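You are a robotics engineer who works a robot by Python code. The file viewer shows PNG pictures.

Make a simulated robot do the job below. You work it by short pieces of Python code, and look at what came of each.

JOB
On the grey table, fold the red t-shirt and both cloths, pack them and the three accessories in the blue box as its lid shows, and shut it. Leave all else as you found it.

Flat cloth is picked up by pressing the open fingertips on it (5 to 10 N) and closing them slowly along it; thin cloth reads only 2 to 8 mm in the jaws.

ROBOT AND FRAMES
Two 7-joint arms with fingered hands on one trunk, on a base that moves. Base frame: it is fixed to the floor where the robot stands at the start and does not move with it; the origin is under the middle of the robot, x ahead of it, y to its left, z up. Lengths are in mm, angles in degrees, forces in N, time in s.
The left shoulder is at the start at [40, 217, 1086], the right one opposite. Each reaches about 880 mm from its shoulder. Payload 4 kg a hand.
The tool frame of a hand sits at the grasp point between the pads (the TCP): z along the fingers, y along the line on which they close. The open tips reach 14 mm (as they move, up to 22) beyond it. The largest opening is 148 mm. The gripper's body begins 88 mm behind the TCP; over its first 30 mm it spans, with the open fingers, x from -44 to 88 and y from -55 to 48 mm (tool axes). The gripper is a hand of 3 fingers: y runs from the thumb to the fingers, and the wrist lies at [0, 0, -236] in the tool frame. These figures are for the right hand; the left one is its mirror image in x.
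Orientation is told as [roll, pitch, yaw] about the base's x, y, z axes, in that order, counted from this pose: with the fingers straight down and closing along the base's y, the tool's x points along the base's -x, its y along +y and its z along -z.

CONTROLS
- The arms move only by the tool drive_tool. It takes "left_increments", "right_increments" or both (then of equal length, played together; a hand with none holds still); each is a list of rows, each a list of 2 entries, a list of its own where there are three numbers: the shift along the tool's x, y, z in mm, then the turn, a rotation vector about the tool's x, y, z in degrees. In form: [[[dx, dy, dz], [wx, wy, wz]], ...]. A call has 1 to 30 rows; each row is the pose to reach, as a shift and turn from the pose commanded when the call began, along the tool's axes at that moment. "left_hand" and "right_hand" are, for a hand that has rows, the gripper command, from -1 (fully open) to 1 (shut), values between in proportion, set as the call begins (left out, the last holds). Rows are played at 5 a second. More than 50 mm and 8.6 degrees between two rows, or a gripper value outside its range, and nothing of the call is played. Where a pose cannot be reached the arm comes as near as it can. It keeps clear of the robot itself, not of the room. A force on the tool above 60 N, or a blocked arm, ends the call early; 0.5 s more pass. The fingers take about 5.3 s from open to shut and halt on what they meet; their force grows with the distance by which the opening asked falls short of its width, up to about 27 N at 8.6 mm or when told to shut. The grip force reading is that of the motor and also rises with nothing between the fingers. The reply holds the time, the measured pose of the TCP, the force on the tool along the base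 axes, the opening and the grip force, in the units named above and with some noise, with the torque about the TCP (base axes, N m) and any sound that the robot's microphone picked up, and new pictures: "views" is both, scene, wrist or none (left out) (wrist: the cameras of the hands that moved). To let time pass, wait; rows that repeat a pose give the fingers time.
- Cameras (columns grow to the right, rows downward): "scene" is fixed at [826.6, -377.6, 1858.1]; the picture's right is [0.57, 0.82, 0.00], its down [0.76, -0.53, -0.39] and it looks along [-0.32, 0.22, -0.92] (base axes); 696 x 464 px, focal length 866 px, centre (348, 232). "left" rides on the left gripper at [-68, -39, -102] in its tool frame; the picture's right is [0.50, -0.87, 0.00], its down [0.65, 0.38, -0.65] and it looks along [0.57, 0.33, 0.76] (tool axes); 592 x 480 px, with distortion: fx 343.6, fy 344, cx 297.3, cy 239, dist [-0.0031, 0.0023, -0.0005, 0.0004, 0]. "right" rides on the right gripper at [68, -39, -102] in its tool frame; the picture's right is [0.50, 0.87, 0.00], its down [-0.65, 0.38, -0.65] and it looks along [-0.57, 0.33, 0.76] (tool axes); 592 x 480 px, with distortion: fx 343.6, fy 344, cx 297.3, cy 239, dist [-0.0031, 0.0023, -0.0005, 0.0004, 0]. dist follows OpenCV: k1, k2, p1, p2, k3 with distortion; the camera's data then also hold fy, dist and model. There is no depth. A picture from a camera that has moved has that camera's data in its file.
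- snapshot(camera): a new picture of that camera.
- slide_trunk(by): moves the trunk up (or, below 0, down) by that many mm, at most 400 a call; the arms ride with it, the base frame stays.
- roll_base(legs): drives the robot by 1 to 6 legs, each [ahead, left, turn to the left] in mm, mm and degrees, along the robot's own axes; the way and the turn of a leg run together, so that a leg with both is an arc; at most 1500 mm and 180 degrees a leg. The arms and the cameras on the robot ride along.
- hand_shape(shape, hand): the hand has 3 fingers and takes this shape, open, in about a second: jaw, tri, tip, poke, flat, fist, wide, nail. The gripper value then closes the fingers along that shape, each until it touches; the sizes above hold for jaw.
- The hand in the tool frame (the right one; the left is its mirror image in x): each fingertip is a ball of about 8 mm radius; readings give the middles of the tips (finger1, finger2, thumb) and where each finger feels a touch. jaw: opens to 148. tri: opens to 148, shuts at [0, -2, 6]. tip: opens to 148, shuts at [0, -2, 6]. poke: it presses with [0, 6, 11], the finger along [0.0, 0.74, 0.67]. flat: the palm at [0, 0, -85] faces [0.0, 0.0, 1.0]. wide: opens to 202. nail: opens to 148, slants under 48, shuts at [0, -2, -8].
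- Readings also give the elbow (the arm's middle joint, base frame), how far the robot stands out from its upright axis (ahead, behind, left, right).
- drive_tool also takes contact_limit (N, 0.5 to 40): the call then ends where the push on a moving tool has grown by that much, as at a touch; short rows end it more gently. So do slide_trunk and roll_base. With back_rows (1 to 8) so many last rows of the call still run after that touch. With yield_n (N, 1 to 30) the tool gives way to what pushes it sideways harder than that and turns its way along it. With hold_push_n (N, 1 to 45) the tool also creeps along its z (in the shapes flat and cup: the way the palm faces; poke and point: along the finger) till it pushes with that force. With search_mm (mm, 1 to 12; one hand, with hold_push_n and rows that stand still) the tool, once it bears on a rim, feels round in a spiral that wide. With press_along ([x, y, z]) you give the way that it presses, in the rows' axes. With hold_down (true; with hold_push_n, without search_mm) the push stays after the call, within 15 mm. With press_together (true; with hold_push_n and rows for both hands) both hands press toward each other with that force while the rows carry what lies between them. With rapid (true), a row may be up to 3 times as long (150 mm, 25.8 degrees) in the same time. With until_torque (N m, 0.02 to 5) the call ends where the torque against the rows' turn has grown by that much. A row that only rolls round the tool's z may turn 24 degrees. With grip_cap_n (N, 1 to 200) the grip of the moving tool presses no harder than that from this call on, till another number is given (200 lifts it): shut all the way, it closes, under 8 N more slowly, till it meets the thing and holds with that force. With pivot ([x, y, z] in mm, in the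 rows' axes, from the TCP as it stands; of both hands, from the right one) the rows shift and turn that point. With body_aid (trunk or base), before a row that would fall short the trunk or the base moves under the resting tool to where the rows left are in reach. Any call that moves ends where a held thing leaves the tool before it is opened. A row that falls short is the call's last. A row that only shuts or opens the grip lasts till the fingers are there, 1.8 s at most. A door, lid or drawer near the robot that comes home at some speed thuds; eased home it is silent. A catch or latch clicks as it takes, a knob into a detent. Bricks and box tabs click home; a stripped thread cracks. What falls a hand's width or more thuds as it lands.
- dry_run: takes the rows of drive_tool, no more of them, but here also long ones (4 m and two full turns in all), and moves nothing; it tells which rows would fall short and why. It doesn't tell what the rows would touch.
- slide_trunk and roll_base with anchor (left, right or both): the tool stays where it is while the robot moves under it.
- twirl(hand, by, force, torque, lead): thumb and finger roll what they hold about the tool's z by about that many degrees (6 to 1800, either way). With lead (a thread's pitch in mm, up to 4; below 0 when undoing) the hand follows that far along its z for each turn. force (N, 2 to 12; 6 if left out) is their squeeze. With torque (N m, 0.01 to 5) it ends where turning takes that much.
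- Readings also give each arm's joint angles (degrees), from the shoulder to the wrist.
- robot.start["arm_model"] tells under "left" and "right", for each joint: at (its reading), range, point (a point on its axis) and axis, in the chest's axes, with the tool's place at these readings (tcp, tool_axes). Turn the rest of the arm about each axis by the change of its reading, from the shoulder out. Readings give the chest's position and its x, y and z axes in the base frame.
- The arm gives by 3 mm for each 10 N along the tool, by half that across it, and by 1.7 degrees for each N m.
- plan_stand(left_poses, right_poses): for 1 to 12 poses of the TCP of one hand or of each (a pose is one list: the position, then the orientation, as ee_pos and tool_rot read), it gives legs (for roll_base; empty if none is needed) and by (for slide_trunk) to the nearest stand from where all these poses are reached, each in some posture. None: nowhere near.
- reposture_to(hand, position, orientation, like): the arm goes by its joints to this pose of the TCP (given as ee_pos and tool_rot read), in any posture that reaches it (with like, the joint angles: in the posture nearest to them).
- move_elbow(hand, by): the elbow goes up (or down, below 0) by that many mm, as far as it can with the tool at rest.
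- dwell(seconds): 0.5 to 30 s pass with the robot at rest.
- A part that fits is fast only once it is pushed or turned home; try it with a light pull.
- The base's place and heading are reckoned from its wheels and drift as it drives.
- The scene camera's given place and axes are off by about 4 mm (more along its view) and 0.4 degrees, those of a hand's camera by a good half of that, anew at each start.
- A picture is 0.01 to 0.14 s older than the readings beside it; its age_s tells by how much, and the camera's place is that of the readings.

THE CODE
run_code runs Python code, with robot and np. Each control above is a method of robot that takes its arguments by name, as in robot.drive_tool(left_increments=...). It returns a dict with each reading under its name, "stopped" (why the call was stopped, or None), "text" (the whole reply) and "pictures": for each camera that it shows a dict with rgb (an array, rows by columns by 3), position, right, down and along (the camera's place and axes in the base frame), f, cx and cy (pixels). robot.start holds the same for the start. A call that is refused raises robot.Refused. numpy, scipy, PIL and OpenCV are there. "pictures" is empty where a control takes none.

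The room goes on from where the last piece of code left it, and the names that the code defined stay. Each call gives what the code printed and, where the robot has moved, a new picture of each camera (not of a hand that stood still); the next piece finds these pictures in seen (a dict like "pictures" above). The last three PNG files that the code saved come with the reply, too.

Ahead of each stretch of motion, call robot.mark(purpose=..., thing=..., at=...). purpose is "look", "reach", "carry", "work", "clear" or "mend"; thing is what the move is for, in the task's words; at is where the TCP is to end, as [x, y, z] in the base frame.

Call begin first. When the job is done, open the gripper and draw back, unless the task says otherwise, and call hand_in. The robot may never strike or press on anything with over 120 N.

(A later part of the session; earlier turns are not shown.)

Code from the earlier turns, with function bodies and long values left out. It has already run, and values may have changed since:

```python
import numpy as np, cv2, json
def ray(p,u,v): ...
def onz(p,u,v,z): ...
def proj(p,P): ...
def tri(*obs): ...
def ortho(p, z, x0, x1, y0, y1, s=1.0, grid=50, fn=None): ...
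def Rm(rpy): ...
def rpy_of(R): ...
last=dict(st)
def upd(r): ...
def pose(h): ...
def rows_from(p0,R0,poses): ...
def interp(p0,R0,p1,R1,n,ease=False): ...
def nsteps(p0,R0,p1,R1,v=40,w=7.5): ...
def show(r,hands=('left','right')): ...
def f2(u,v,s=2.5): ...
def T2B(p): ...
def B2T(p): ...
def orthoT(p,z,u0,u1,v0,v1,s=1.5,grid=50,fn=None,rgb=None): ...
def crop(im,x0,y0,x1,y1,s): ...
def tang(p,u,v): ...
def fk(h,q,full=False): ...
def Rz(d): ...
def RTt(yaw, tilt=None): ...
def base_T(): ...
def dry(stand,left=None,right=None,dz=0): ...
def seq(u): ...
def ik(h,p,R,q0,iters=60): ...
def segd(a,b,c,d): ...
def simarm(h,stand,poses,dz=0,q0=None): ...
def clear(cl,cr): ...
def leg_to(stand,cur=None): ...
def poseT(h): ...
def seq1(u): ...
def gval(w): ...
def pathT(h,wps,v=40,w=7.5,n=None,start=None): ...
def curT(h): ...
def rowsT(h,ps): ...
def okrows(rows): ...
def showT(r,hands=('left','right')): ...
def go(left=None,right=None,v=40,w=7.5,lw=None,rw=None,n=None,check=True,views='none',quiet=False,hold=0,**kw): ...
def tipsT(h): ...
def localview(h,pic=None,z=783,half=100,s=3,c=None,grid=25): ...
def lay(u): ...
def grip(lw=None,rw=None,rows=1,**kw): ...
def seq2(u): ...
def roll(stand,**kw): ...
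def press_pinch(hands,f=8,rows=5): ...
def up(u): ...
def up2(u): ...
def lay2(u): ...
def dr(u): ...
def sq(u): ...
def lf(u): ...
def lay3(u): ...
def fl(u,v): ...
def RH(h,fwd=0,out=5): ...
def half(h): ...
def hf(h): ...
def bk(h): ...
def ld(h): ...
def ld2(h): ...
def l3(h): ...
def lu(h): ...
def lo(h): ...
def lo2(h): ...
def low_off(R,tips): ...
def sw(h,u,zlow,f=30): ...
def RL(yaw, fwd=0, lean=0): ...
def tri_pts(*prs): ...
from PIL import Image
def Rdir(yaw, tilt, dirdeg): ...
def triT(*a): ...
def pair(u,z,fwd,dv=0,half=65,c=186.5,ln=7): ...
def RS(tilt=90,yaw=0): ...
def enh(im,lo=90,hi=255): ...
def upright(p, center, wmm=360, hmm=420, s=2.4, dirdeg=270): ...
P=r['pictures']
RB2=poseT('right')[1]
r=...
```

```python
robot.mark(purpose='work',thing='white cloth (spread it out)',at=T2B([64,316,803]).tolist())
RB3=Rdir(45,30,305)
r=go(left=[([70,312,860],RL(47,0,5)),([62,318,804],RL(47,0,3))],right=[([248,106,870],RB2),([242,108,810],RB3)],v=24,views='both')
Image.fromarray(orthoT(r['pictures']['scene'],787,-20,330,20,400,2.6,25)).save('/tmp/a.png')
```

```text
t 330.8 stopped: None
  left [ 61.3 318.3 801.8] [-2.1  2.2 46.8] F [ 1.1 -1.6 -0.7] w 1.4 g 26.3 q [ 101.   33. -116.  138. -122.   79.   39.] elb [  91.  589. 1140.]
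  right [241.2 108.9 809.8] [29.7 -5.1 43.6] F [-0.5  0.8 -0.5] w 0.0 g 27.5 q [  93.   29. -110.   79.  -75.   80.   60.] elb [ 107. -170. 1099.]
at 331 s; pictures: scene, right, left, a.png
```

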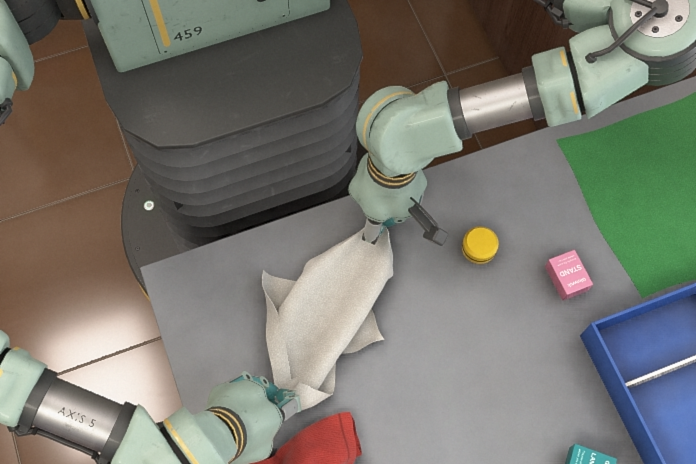

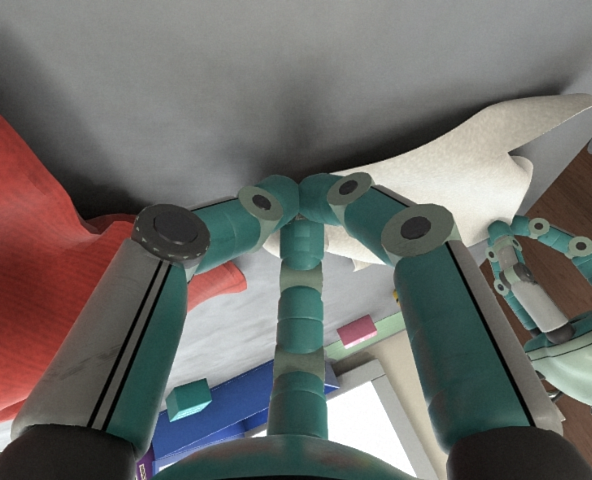

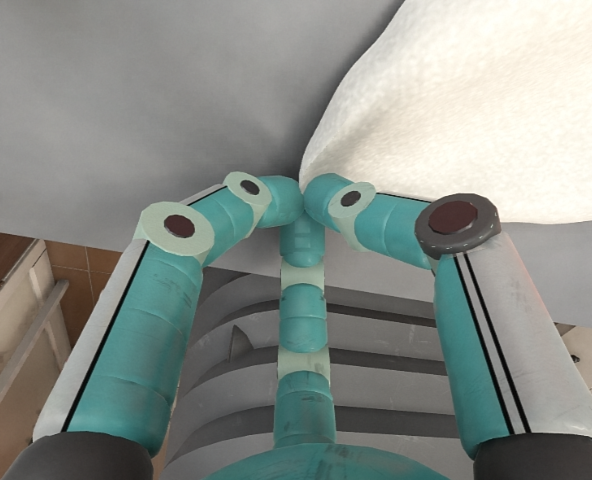

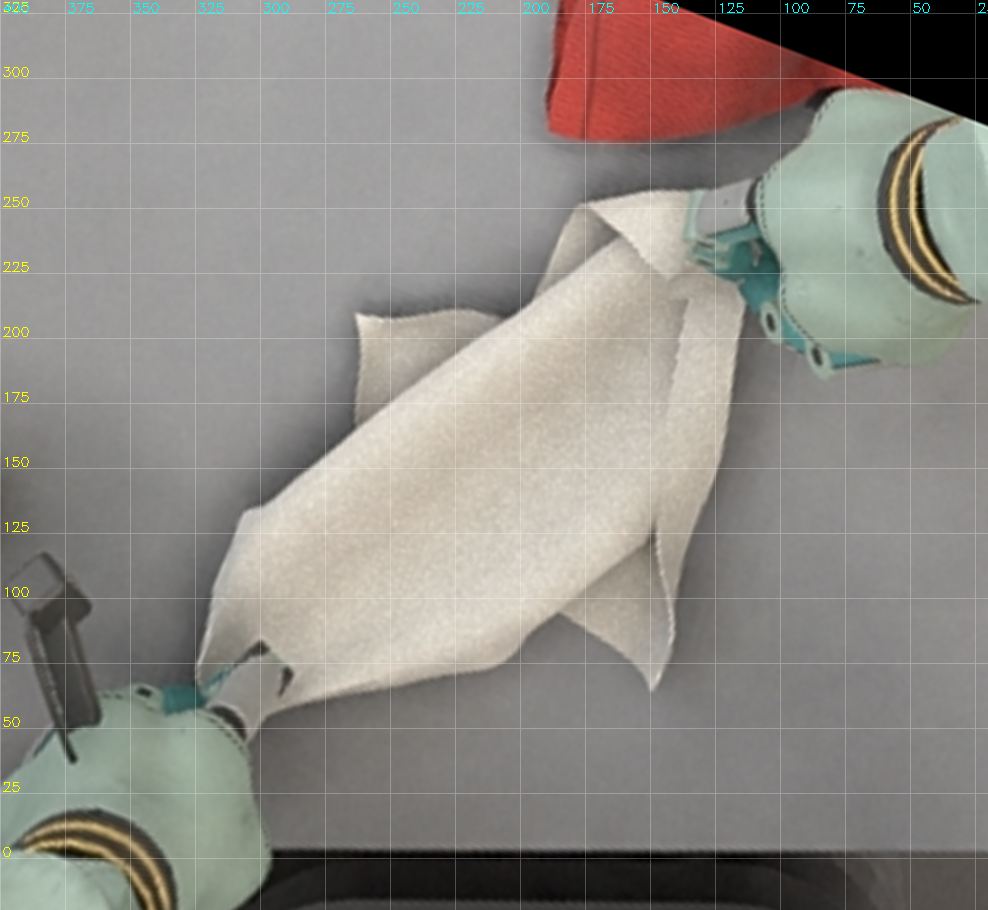

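```python
robot.mark(purpose='reach',thing='white cloth (near-right corner)',at=T2B([74,152,845]).tolist())
r=grip(rw=30,rows=1)
r=go(right=[([250,96,838],Rdir(45,28,305)),([215,100,875],Rdir(70,15,300)),([130,125,872],Rdir(95,5,280)),([76,148,850],RL(105,0,0))],rw=40,v=30,w=8,views='both')
if r['stopped']: r=go(right=[([130,125,872],Rdir(95,5,280)),([76,148,850],RL(105,0,0))],v=30,w=8,views='both')
P=r['pictures']
Image.fromarray(np.hstack([orthoT(P['scene'],787,0,300,60,360,3,25),orthoT(P['right'],787,0,300,60,360,3,25)])).save('/tmp/a.png')
```

```text
t 332.1 stopped: None
  right [241.4 108.6 809.9] [29.6 -5.1 43.6] F [ 0.7 -0.3 -0.5] w 30.8 g 0.0 q [  93.   29. -110.   79.  -75.   80.   60.] elb [ 107. -171. 1099.]
t 335.8 stopped: None
  right [ 76.4 149.1 849.5] [  0.    0.  104.8] F [ 0.3  0.6 -0.5] w 39.7 g 0.1 q [ 111.   17. -115.  128. -106.   75.   70.] elb [ 112. -100. 1209.]
at 336 s; pictures: scene, right, a.png
```

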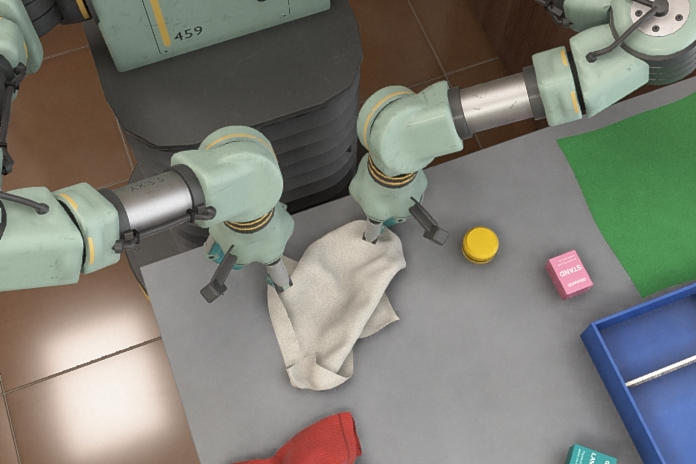

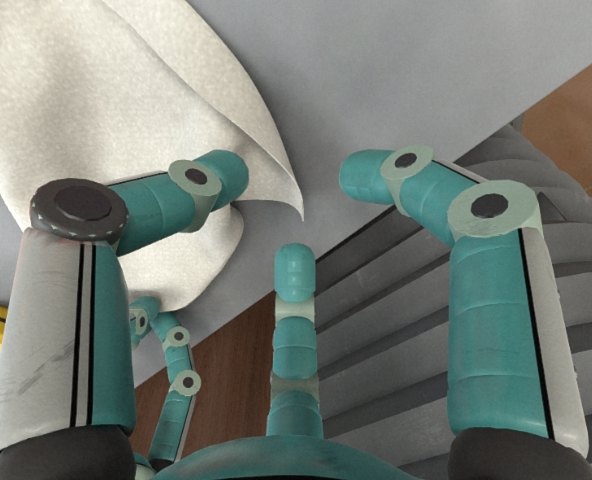

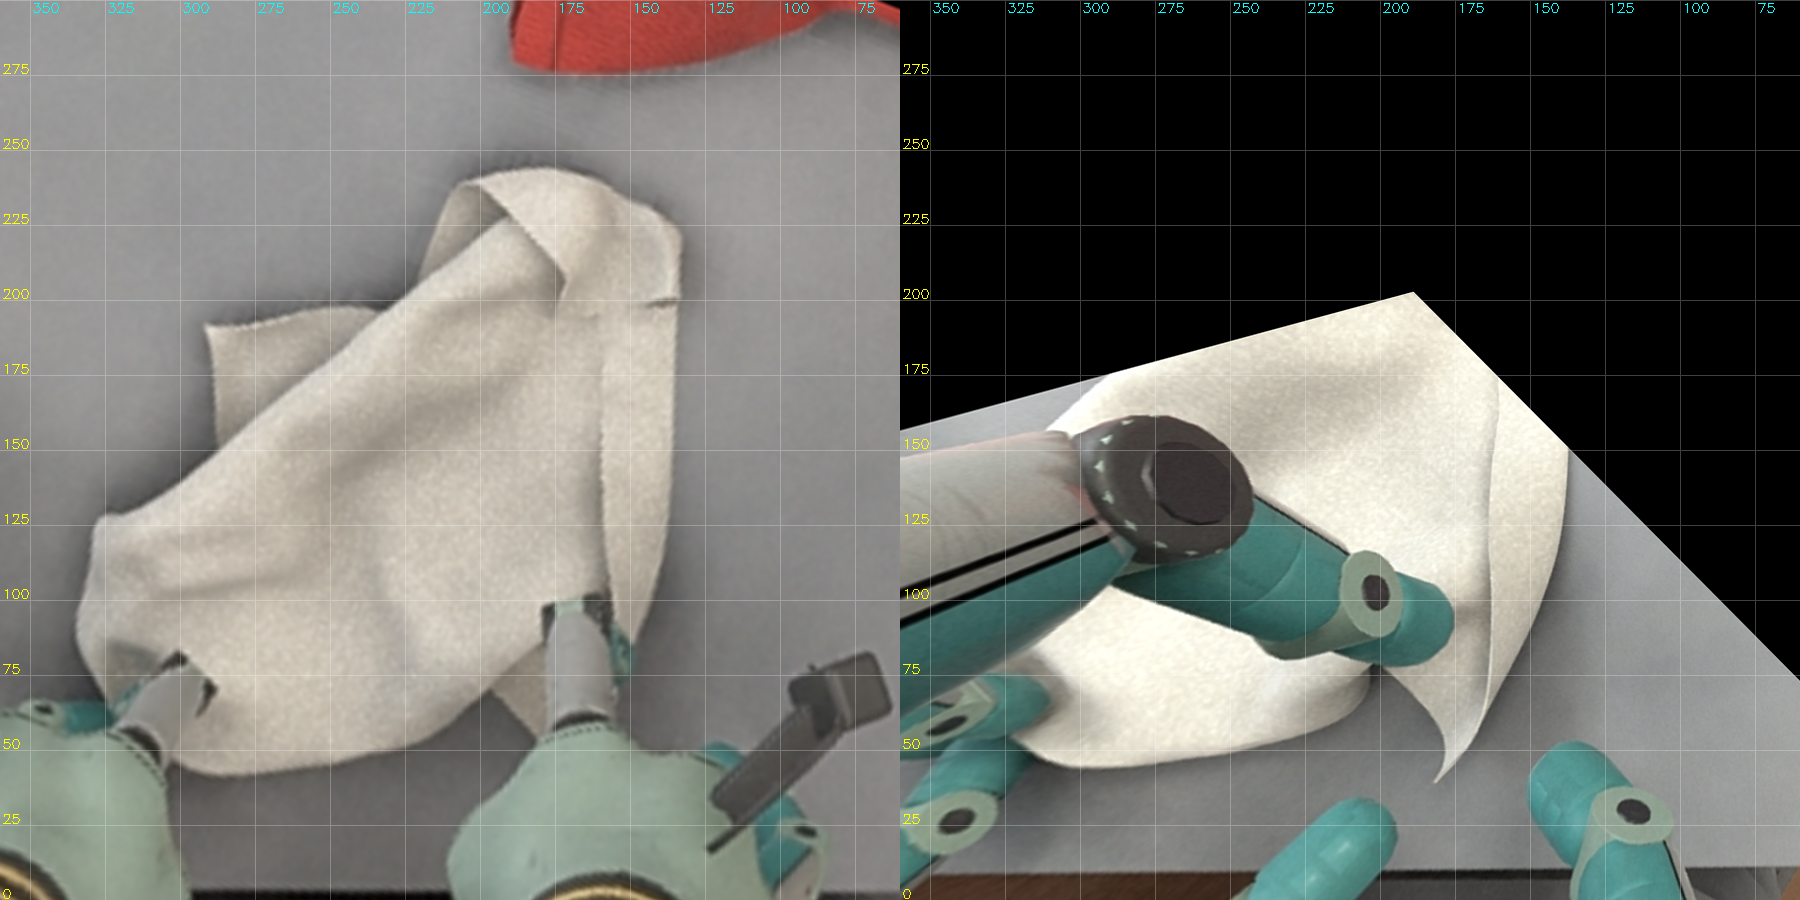

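```python
robot.mark(purpose='reach',thing='white cloth (far-left corner)',at=T2B([192,290,800]).tolist())
RLl=Rdir(47,17,95)
r=go(right=[([140,220,858],RL(92,0,-3)),([194,290,836],Rdir(80,4,330))],left=[([61,318,803],RLl)],rw=27,v=28,views='both')
Image.fromarray(localview('right',r['pictures']['right'],785,70,5)).save('/tmp/a.png')
Image.fromarray(enh(crop(r['pictures']['right']['rgb'],150,50,450,300,3),60,240)).save('/tmp/b.png')
```

```text
t 337.9 stopped: None
  left [ 60.1 319.9 800.5] [-12.5  11.2  45.6] F [ 0.7 -1.4 -0.9] w 1.4 g 27.1 q [  97.   45. -115.  140. -125.   67.   36.] elb [  50.  652. 1114.]
  right [193.7 291.3 835.4] [ 4.  -1.3 79.8] F [ 0.1  0.  -1.1] w 27.5 g 0.1 q [ 102.   -3. -111.   83.  -94.   82.   66.] elb [ 132.   25. 1158.]
at 338 s; pictures: scene, right, left, a.png, b.png
```

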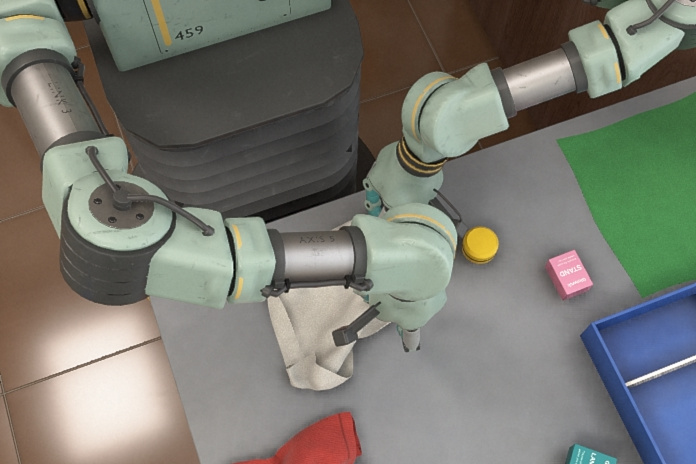

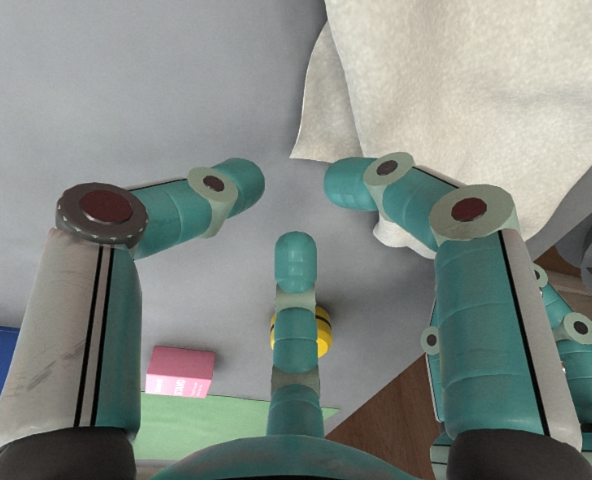

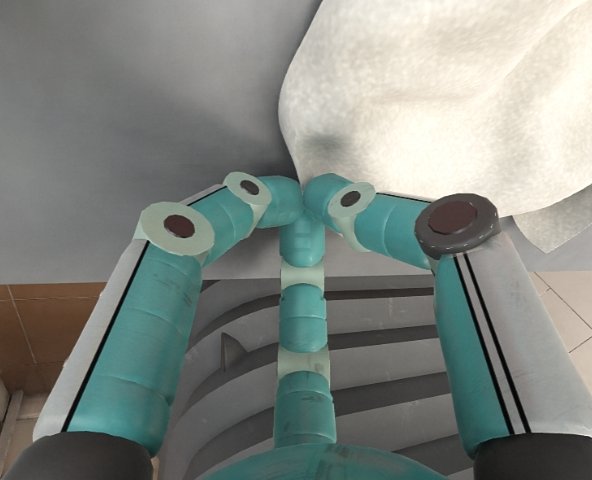

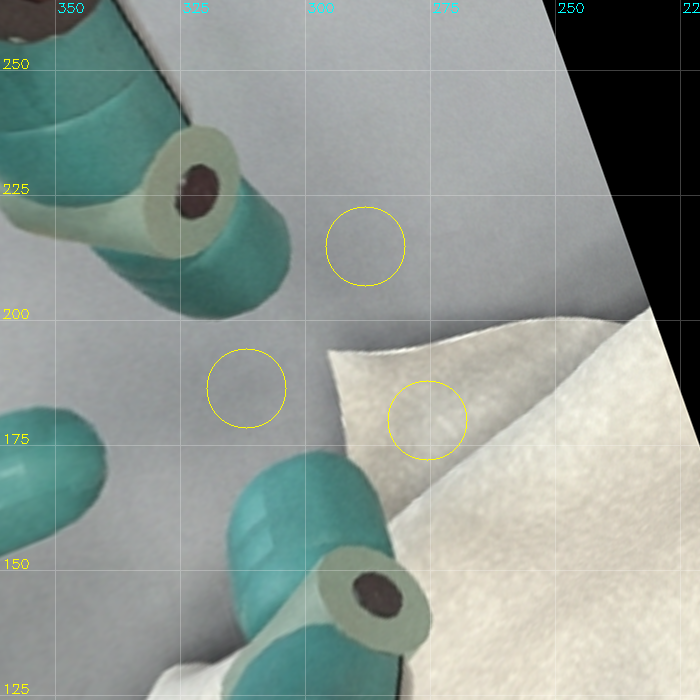

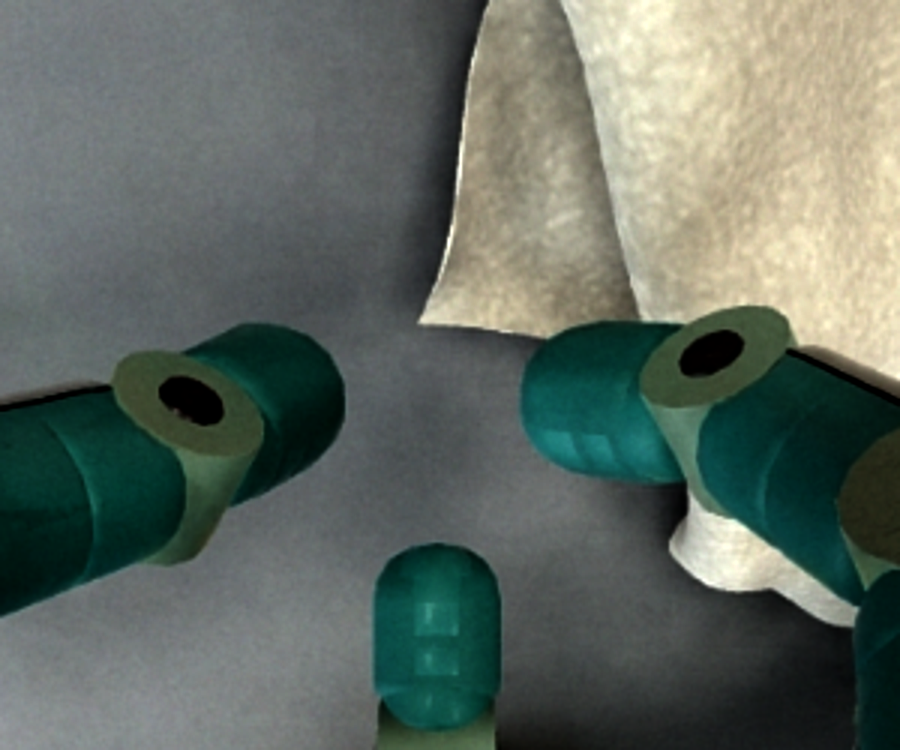

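```python
r=go(right=[([191,289,802],Rdir(80,2,330))],v=18,quiet=True)
r=press_pinch(['right'],f=6,rows=4)
Ls=[([62,318,850],Rdir(47,14,90)),([62,300,950],Rdir(48,8,70)),([58,300,1045],Rdir(50,6,40)),([55,230,1000],Rdir(50,4,0)),([55,130,860],Rdir(50,0,0)),([55,110,830],Rdir(50,0,0))]
Rs=[([215,292,850],Rdir(80,2,330)),([245,296,950],Rdir(85,6,240)),([255,300,1045],Rdir(88,12,235)),([255,230,1000],Rdir(88,10,250)),([255,130,860],Rdir(88,10,270)),([255,110,830],Rdir(88,10,270))]
f_=lambda X:[(np.array(p,float),R) for p,R in X]
print(dry(None,left=f_(Ls),right=f_(Rs)))
```

```text
t 340.6 stopped: None
  right [191.3 289.9 795.1] [ 1.8 -0.9 79.7] F [ 1.2 -1.2  7.3] w 28.1 g 0.0 q [  99.   -4. -114.   84.  -98.   78.   71.] elb [ 134.   30. 1135.]
t 342.8 stopped: None
  right [191.3 290.4 796. ] [ 2.  -1.  79.8] F [0.7 0.3 3.6] w 0.0 g 26.9 q [  99.   -4. -114.   84.  -98.   78.   70.] elb [ 134.   30. 1136.]
[[[7.0, 3.9, 6.6], [-7.1, 4.2, 7.1], [0.9, -7.6, 6.8]]]
every row is in reach
at 343 s; pictures: scene, right
```

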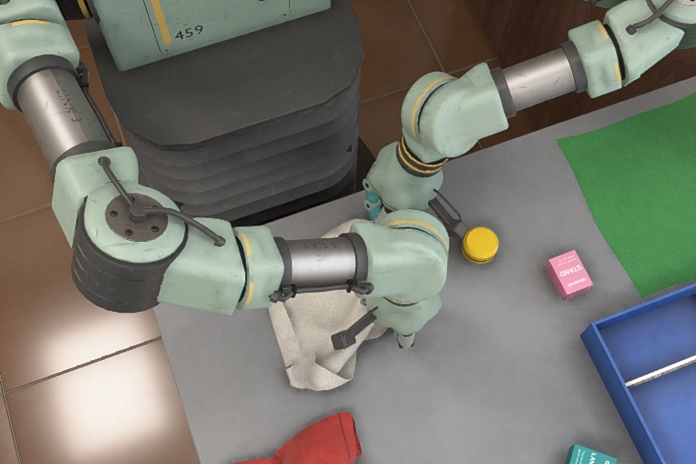

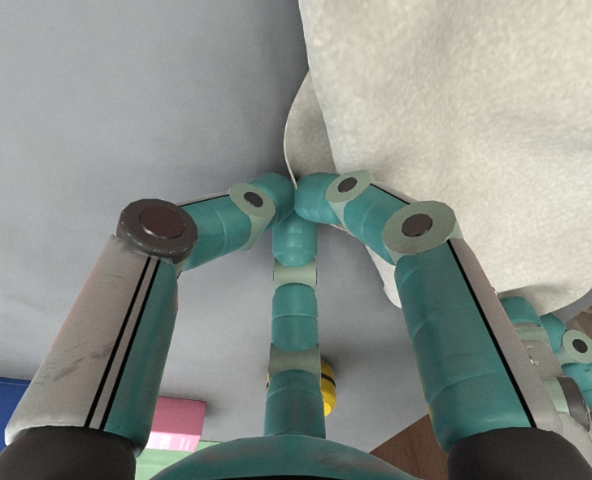

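```python
robot.mark(purpose='work',thing='white cloth (hang it open)',at=T2B([252,325,1045]).tolist())
Ls=[([60,320,850],Rdir(47,12,90)),([56,322,950],Rdir(47,6,70)),([52,325,1045],Rdir(47,5,40))]
Rs=[([215,300,850],Rdir(80,2,330)),([245,315,950],Rdir(80,6,240)),([252,325,1045],Rdir(80,12,235))]
r=go(left=Ls,right=Rs,v=28,hold=2,views='both')
if r['stopped']: r=go(left=Ls[-1:],right=Rs[-1:],v=28,hold=2,views='both')
```

```text
t 346.3 stopped: None
  left [  51.8  325.7 1043.2] [ 0.7  5.  46.9] F [ 0.7 -1.  -1.1] w 1.4 g 27.4 q [ 130.   37. -100.  126.  -81.   98.   11.] elb [  11.  612. 1289.]
  right [ 251.2  325.7 1042.3] [ -5.1 -10.4  80.7] F [ 0.5  0.5 -1.9] w 0.0 g 27.0 q [ 120.   -4. -102.   68.  -88.   93.   51.] elb [  92.   36. 1266.]
at 346 s; pictures: scene, right, left
```

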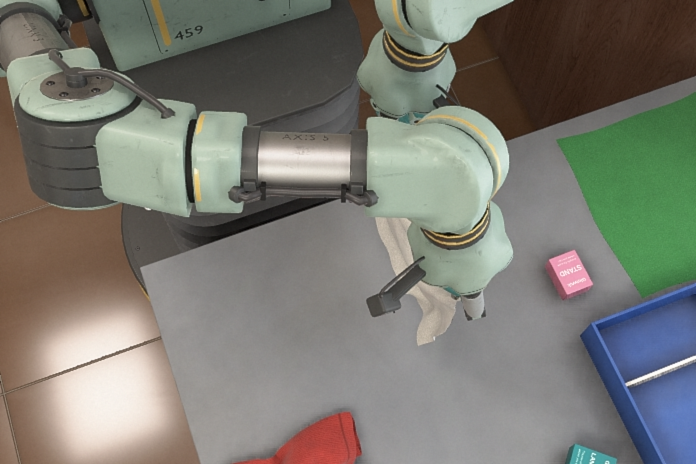

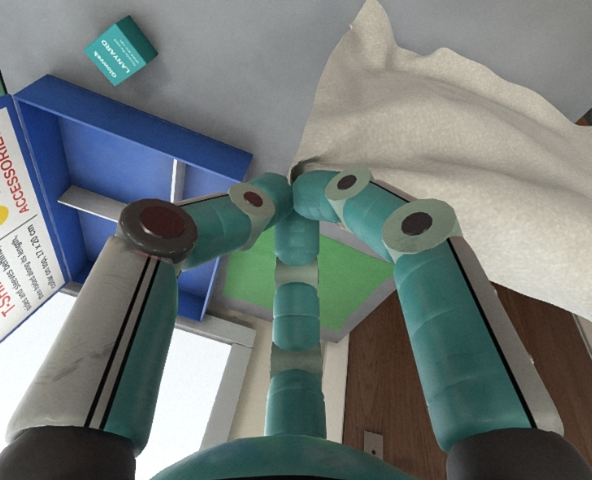

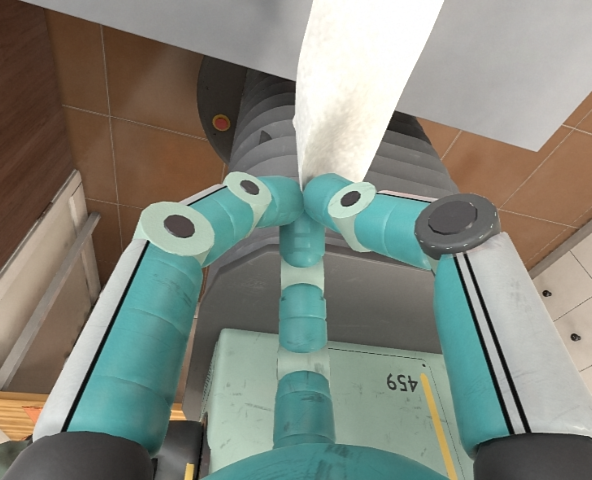

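```python
robot.mark(purpose='work',thing='white cloth (lay it flat)',at=T2B([252,105,850]).tolist())
vz=[(312,1012),(270,960),(205,895),(145,855),(105,845)]
Ls=[([48,v,z],Rdir(47,4,0)) for v,z in vz]
Rs=[([254,v,z],Rdir(80,t,d)) for (v,z),t,d in zip(vz,(11,9,7,5,4),(240,250,260,270,280))]
r=go(left=Ls,right=Rs,v=26,views='both')
Image.fromarray(orthoT(r['pictures']['scene'],785,-20,330,20,420,2.5,25)).save('/tmp/a.png')
```

```text
t 350.7 stopped: None
  left [ 46.1 105.1 841.7] [ 3.2  2.9 47. ] F [ 0.7 -1.5 -0.9] w 1.4 g 27.3 q [ 105.   -4. -107.  111. -100.   79.   44.] elb [ 126.  359. 1178.]
  right [254.1 104.2 843.4] [ 1.3 -3.3 80.1] F [ 0.   0.  -1.2] w 0.0 g 27.5 q [ 105.   23. -115.   93.  -97.   80.   51.] elb [ 113. -135. 1169.]
at 351 s; pictures: scene, right, left, a.png
```

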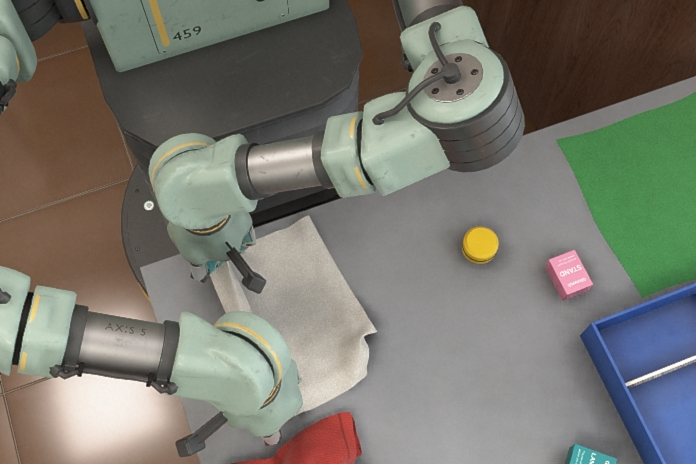

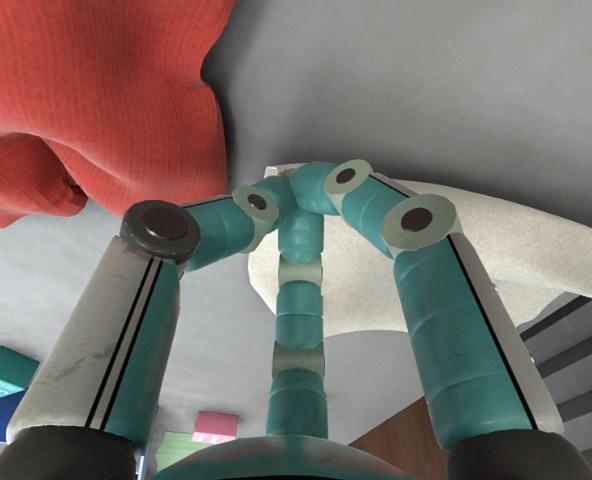

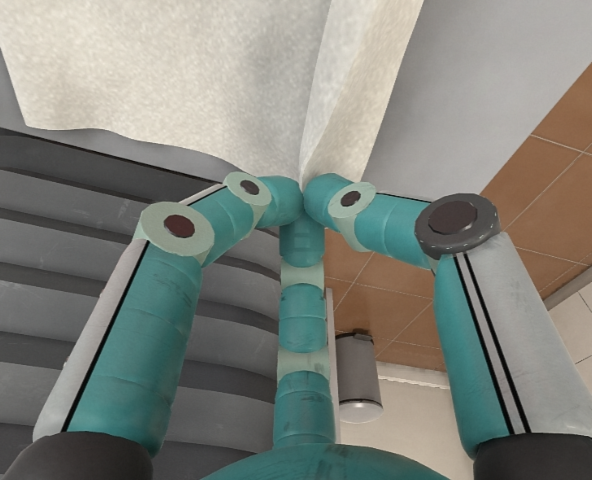

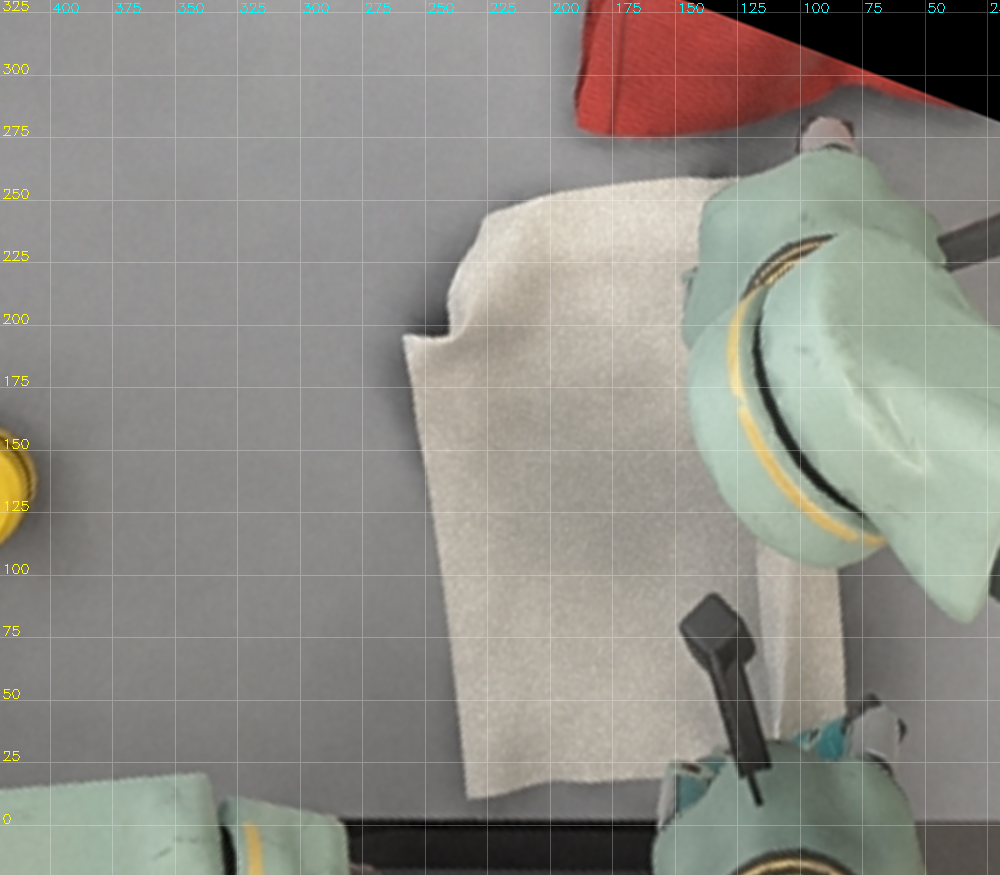

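```python
P=r['pictures']
Image.fromarray(enh(crop(P['scene']['rgb'],320,300,400,400,9),60,230)).save('/tmp/a.png')
Image.fromarray(enh(crop(P['right']['rgb'],220,140,440,360,4),80,250)).save('/tmp/b.png')
print(last['right_fingertips'],last['left_fingertips'])
```

```text
[[9.6, 1.0, 7.4], [-2.3, 4.3, 4.9], [0.3, -7.3, 5.8]] [[-5.9, 4.9, 6.1], [6.3, 4.2, 5.0], [0.7, -8.1, 5.9]]
at 351 s; pictures: a.png, b.png
```

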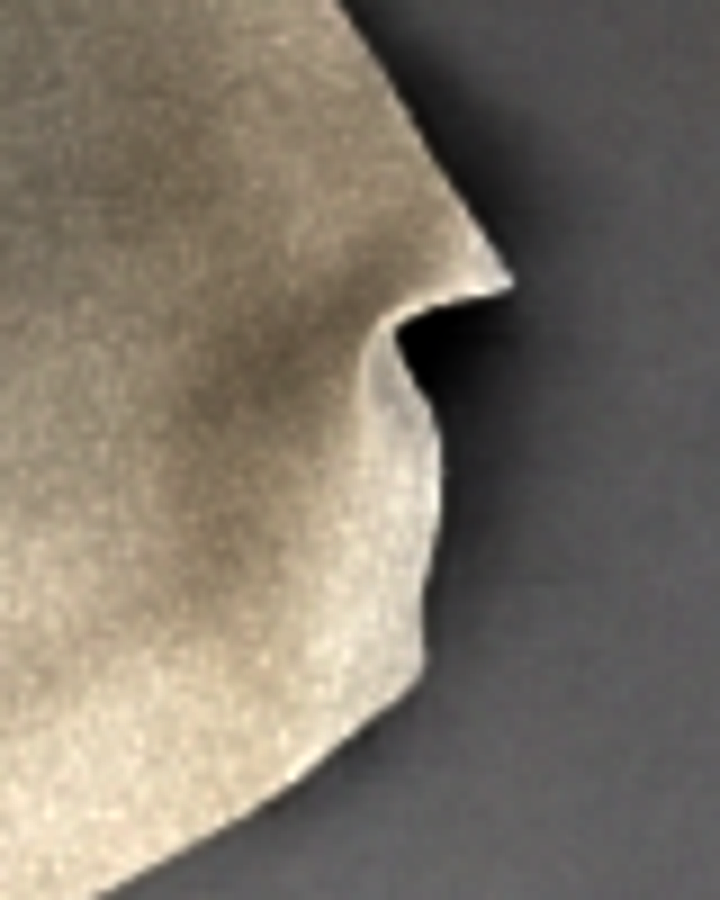

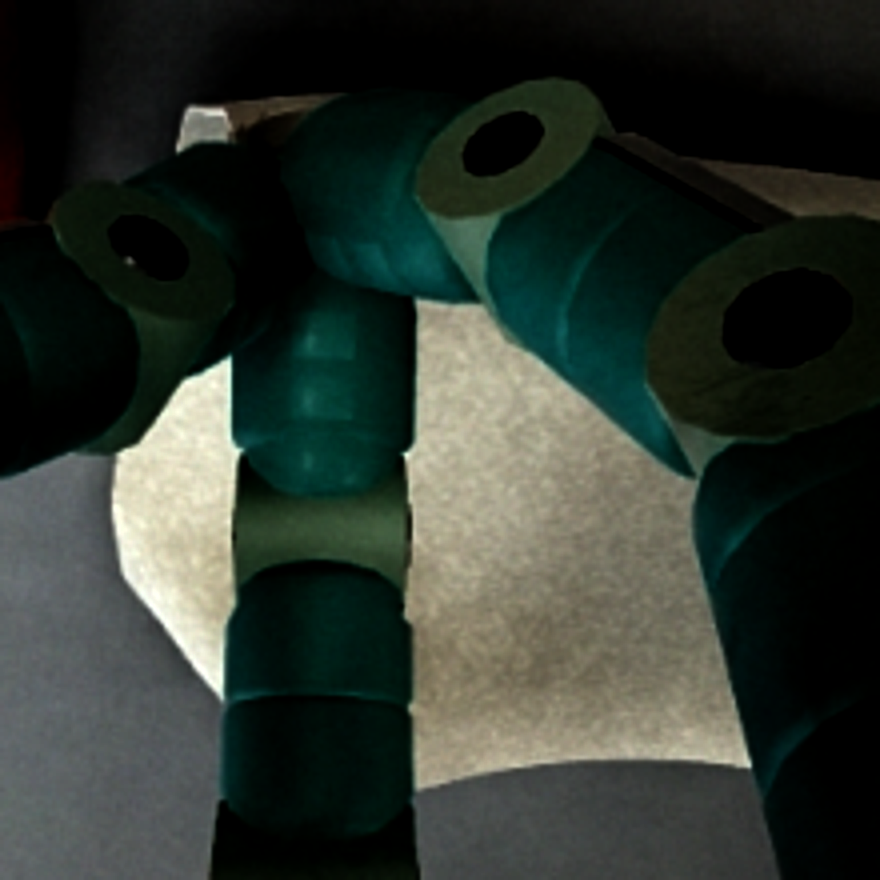

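```python
robot.mark(purpose='work',thing='white cloth (fold in half)',at=T2B([244,252,803]).tolist())
Ls=[([44,135,880],Rdir(50,4,40)),([40,175,872],Rdir(53,6,70)),([37,198,838],Rdir(54,8,80))]
Rs=[([252,150,878],Rdir(84,2,280)),([248,205,868],Rdir(87,2,100)),([245,234,838],Rdir(87,4,120))]
r=go(left=Ls,right=Rs,v=20,views='both')
P=r['pictures']
Image.fromarray(np.hstack([orthoT(p,785,-20,310,60,340,2.2,25) for p in(P['scene'],P['left'],P['right'])])).save('/tmp/a.png')
```

```text
t 353.0 stopped: None
  left [ 36.4 199.5 835.3] [-3.3  7.2 53.6] F [ 2.2 -0.8 -0.8] w 1.4 g 27.1 q [ 104.   14. -110.  133. -113.   72.   61.] elb [ 126.  476. 1171.]
  right [244.4 235.  835.3] [-2.   3.7 86.9] F [-2.1 -0.7 -0.3] w 0.0 g 27.2 q [ 104.    0. -115.   81.  -99.   85.   53.] elb [ 131.    7. 1168.]
at 353 s; pictures: scene, right, left, a.png
```

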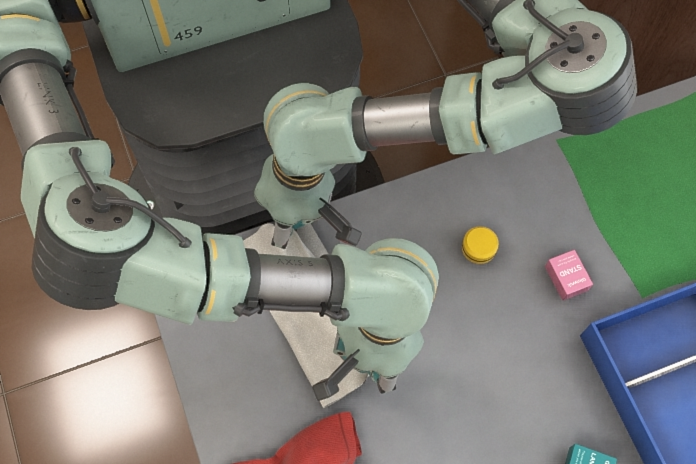

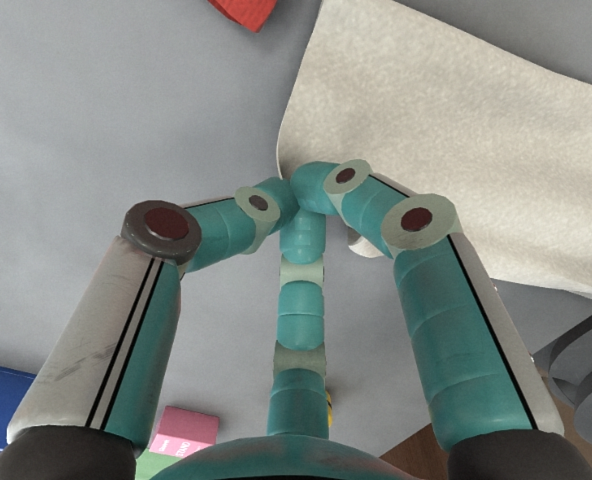

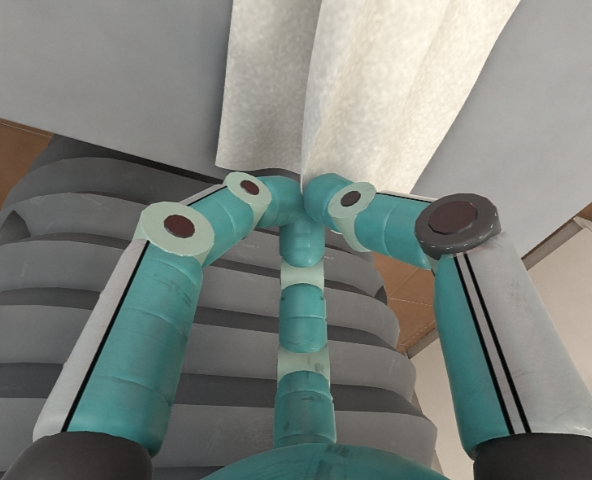

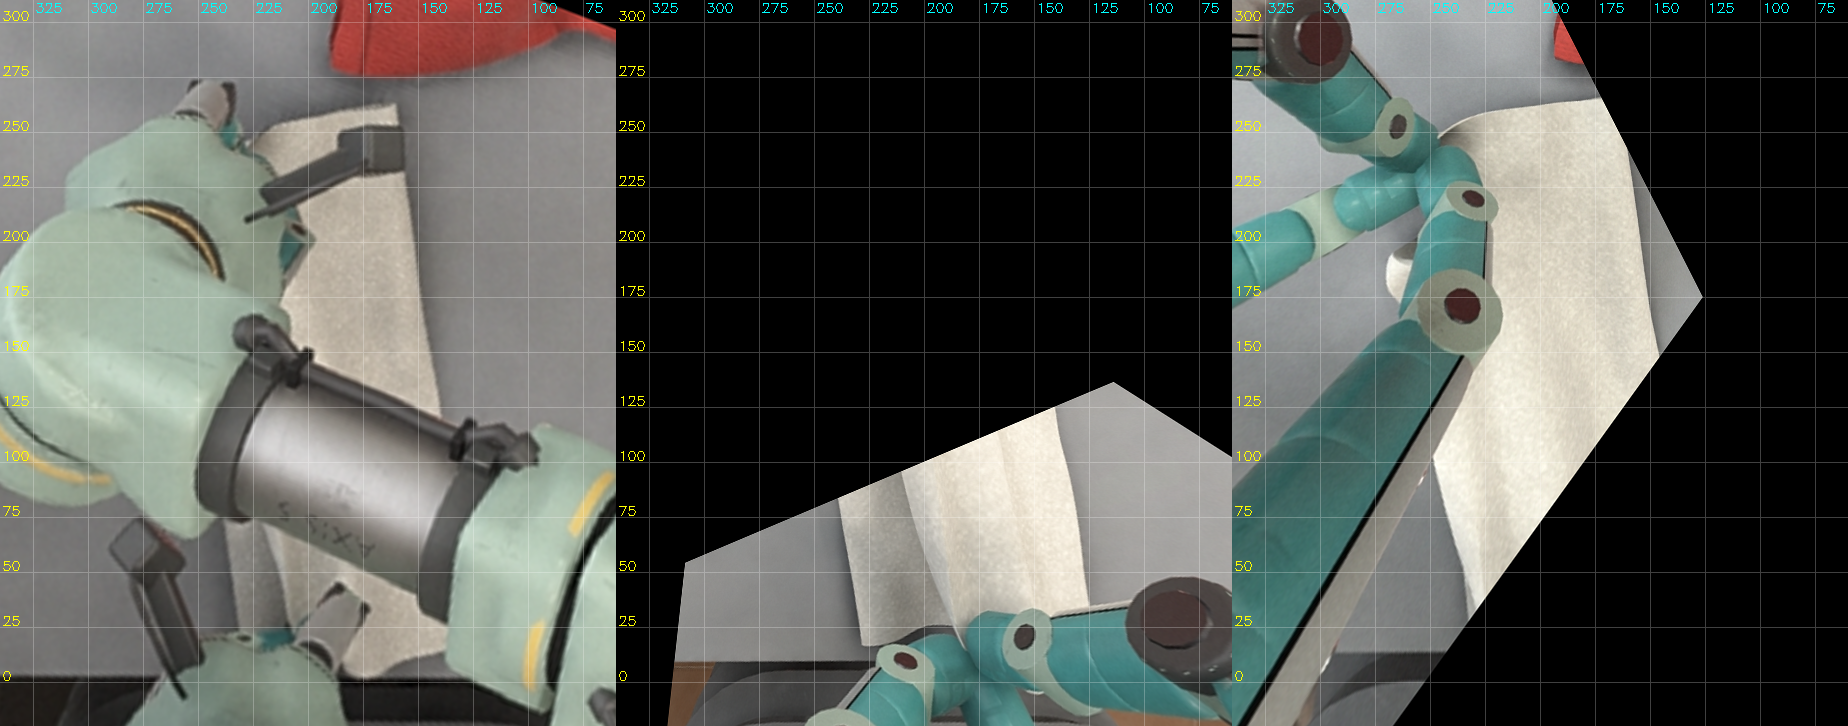

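```python
robot.mark(purpose='work',thing='white cloth (fold in half)',at=T2B([241,256,802]).tolist())
Ls=[([37,207,815],Rdir(54,10,80)),([37,212,802],Rdir(54,10,80))]
Rs=[([242,246,812],Rdir(87,6,110)),([241,256,802],Rdir(87,8,100))]
r=go(left=Ls,right=Rs,v=12,views='both')
P=r['pictures']
Image.fromarray(np.hstack([orthoT(p,785,-20,310,60,340,2.2,25) for p in(P['scene'],P['left'],P['right'])])).save('/tmp/a.png')
```

```text
t 355.6 stopped: None
  left [ 36.2 212.  799.6] [-4.2  9.  53.5] F [ 1.3 -0.8 -1.6] w 1.4 g 27.0 q [  99.   17. -114.  134. -121.   70.   62.] elb [ 127.  495. 1138.]
  right [240.8 256.  799.7] [-1.7  8.  86.9] F [-0.  -0.4 -1.1] w 0.0 g 27.2 q [ 100.   -7. -118.   73.  -99.   86.   52.] elb [ 129.   50. 1142.]
at 356 s; pictures: scene, right, left, a.png
```

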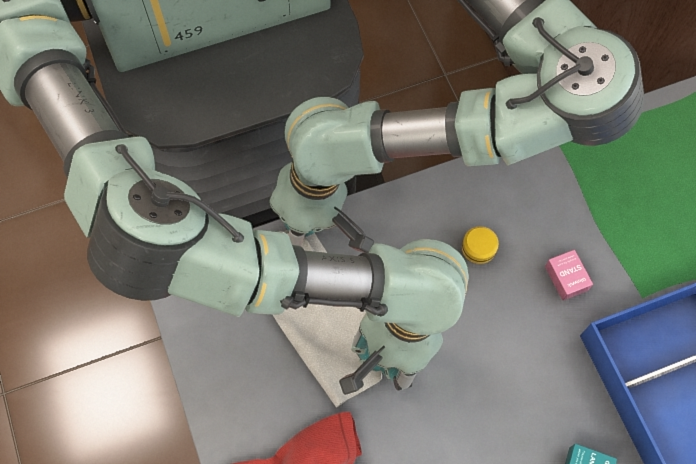

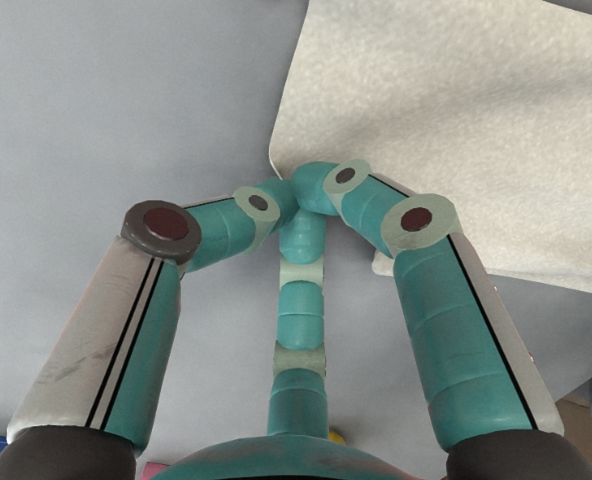

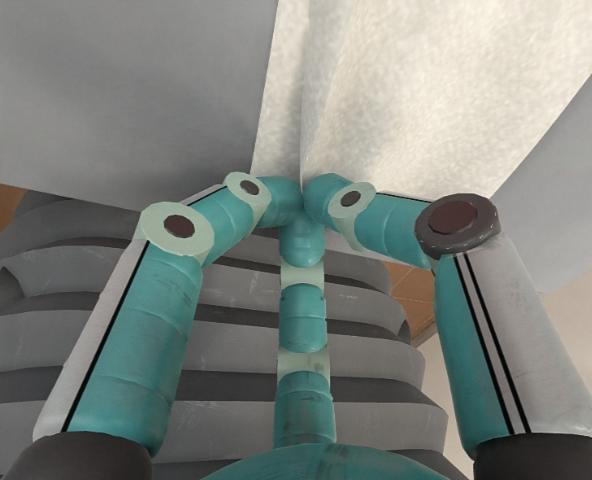

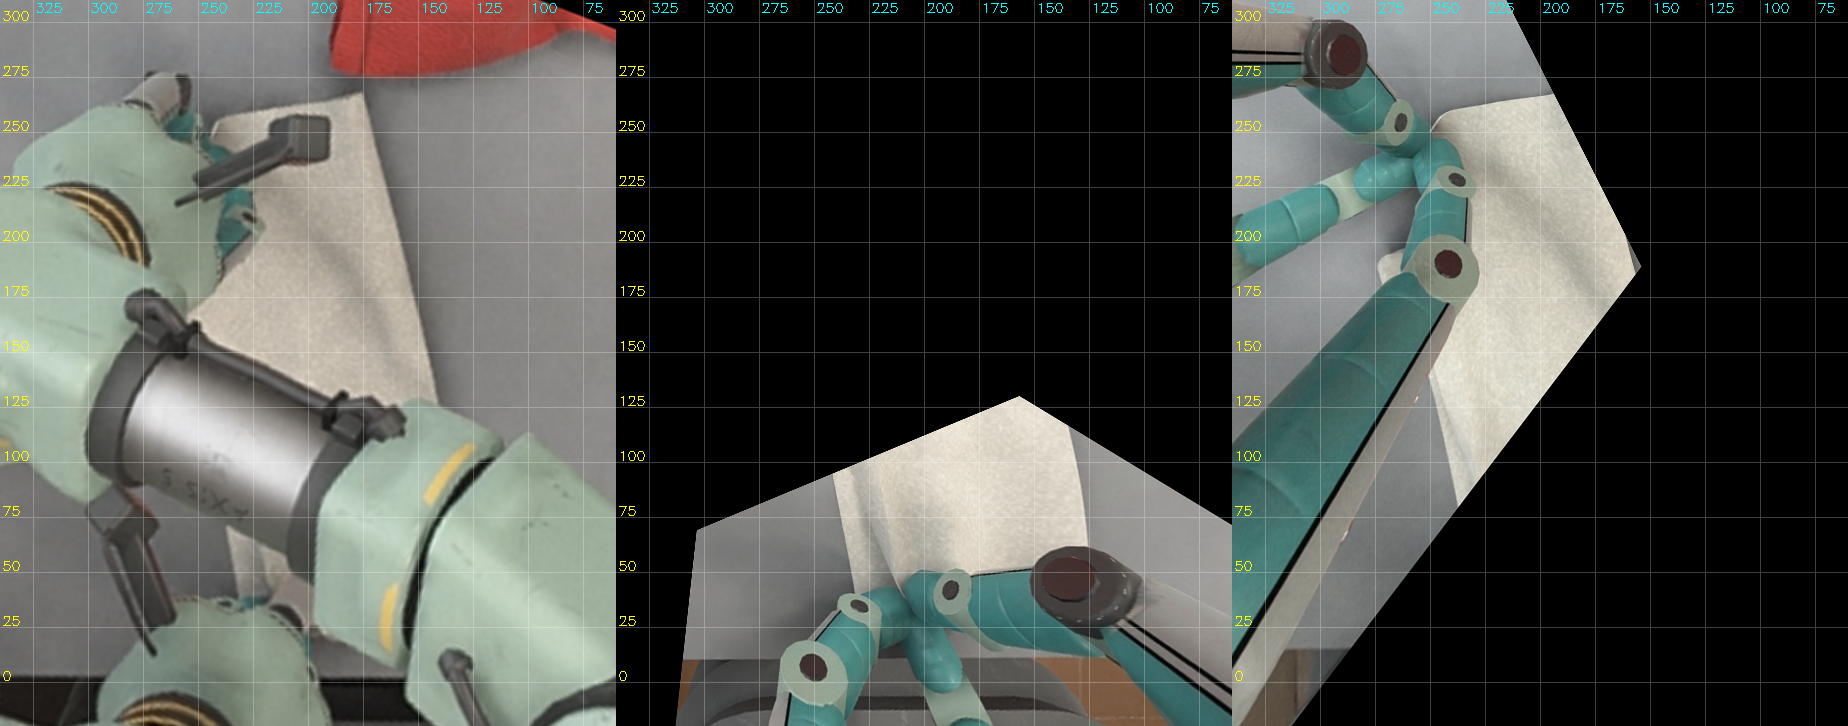

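```python
robot.mark(purpose='clear',thing='white cloth',at=T2B([265,170,870]).tolist())
r=grip(lw=22,rw=22,rows=1)
Ls=[([34,218,835],Rdir(54,10,80)),([70,260,872],Rdir(60,12,85)),([190,300,875],RL(70,2,16))]
Rs=[([243,260,835],Rdir(87,6,100)),([255,215,875],Rdir(92,4,270)),([268,150,875],RL(100,2,-16))]
r=go(left=Ls,right=Rs,v=28,views='both')
if r['stopped']: r=go(left=Ls[1:],right=Rs[1:],v=28,views='both')
P=r['pictures']
Image.fromarray(np.hstack([orthoT(p,788,-20,310,80,320,2.6,25) for p in(P['scene'],P['left'],P['right'])])).save('/tmp/a.png')
```

```text
t 356.8 stopped: None
  left [ 35.8 212.5 799.6] [-4.2  9.  53.5] F [ 0.5 -1.  -1.3] w 21.9 g 0.1 q [  99.   17. -114.  134. -121.   70.   62.] elb [ 127.  495. 1138.]
  right [241.1 256.  799.6] [-1.8  8.  86.9] F [ 0.9 -0.3 -1.3] w 22.7 g 0.1 q [ 100.   -7. -118.   73.  -99.   86.   53.] elb [ 129.   50. 1142.]
t 359.3 stopped: None
  left [189.2 299.5 872.4] [-7.2 14.2 68.6] F [ 0.5 -0.8 -1.1] w 21.6 g 0.0 q [ 106.   37. -111.  114.  -98.   70.   32.] elb [  71.  612. 1170.]
  right [267.9 149.7 873.3] [ -4.9 -15.2 101.1] F [ 0.2  0.7 -1.2] w 22.1 g 0.1 q [ 102.   25. -107.   92.  -94.   74.   32.] elb [ 110. -148. 1157.]
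at 359 s; pictures: scene, right, left, a.png
```

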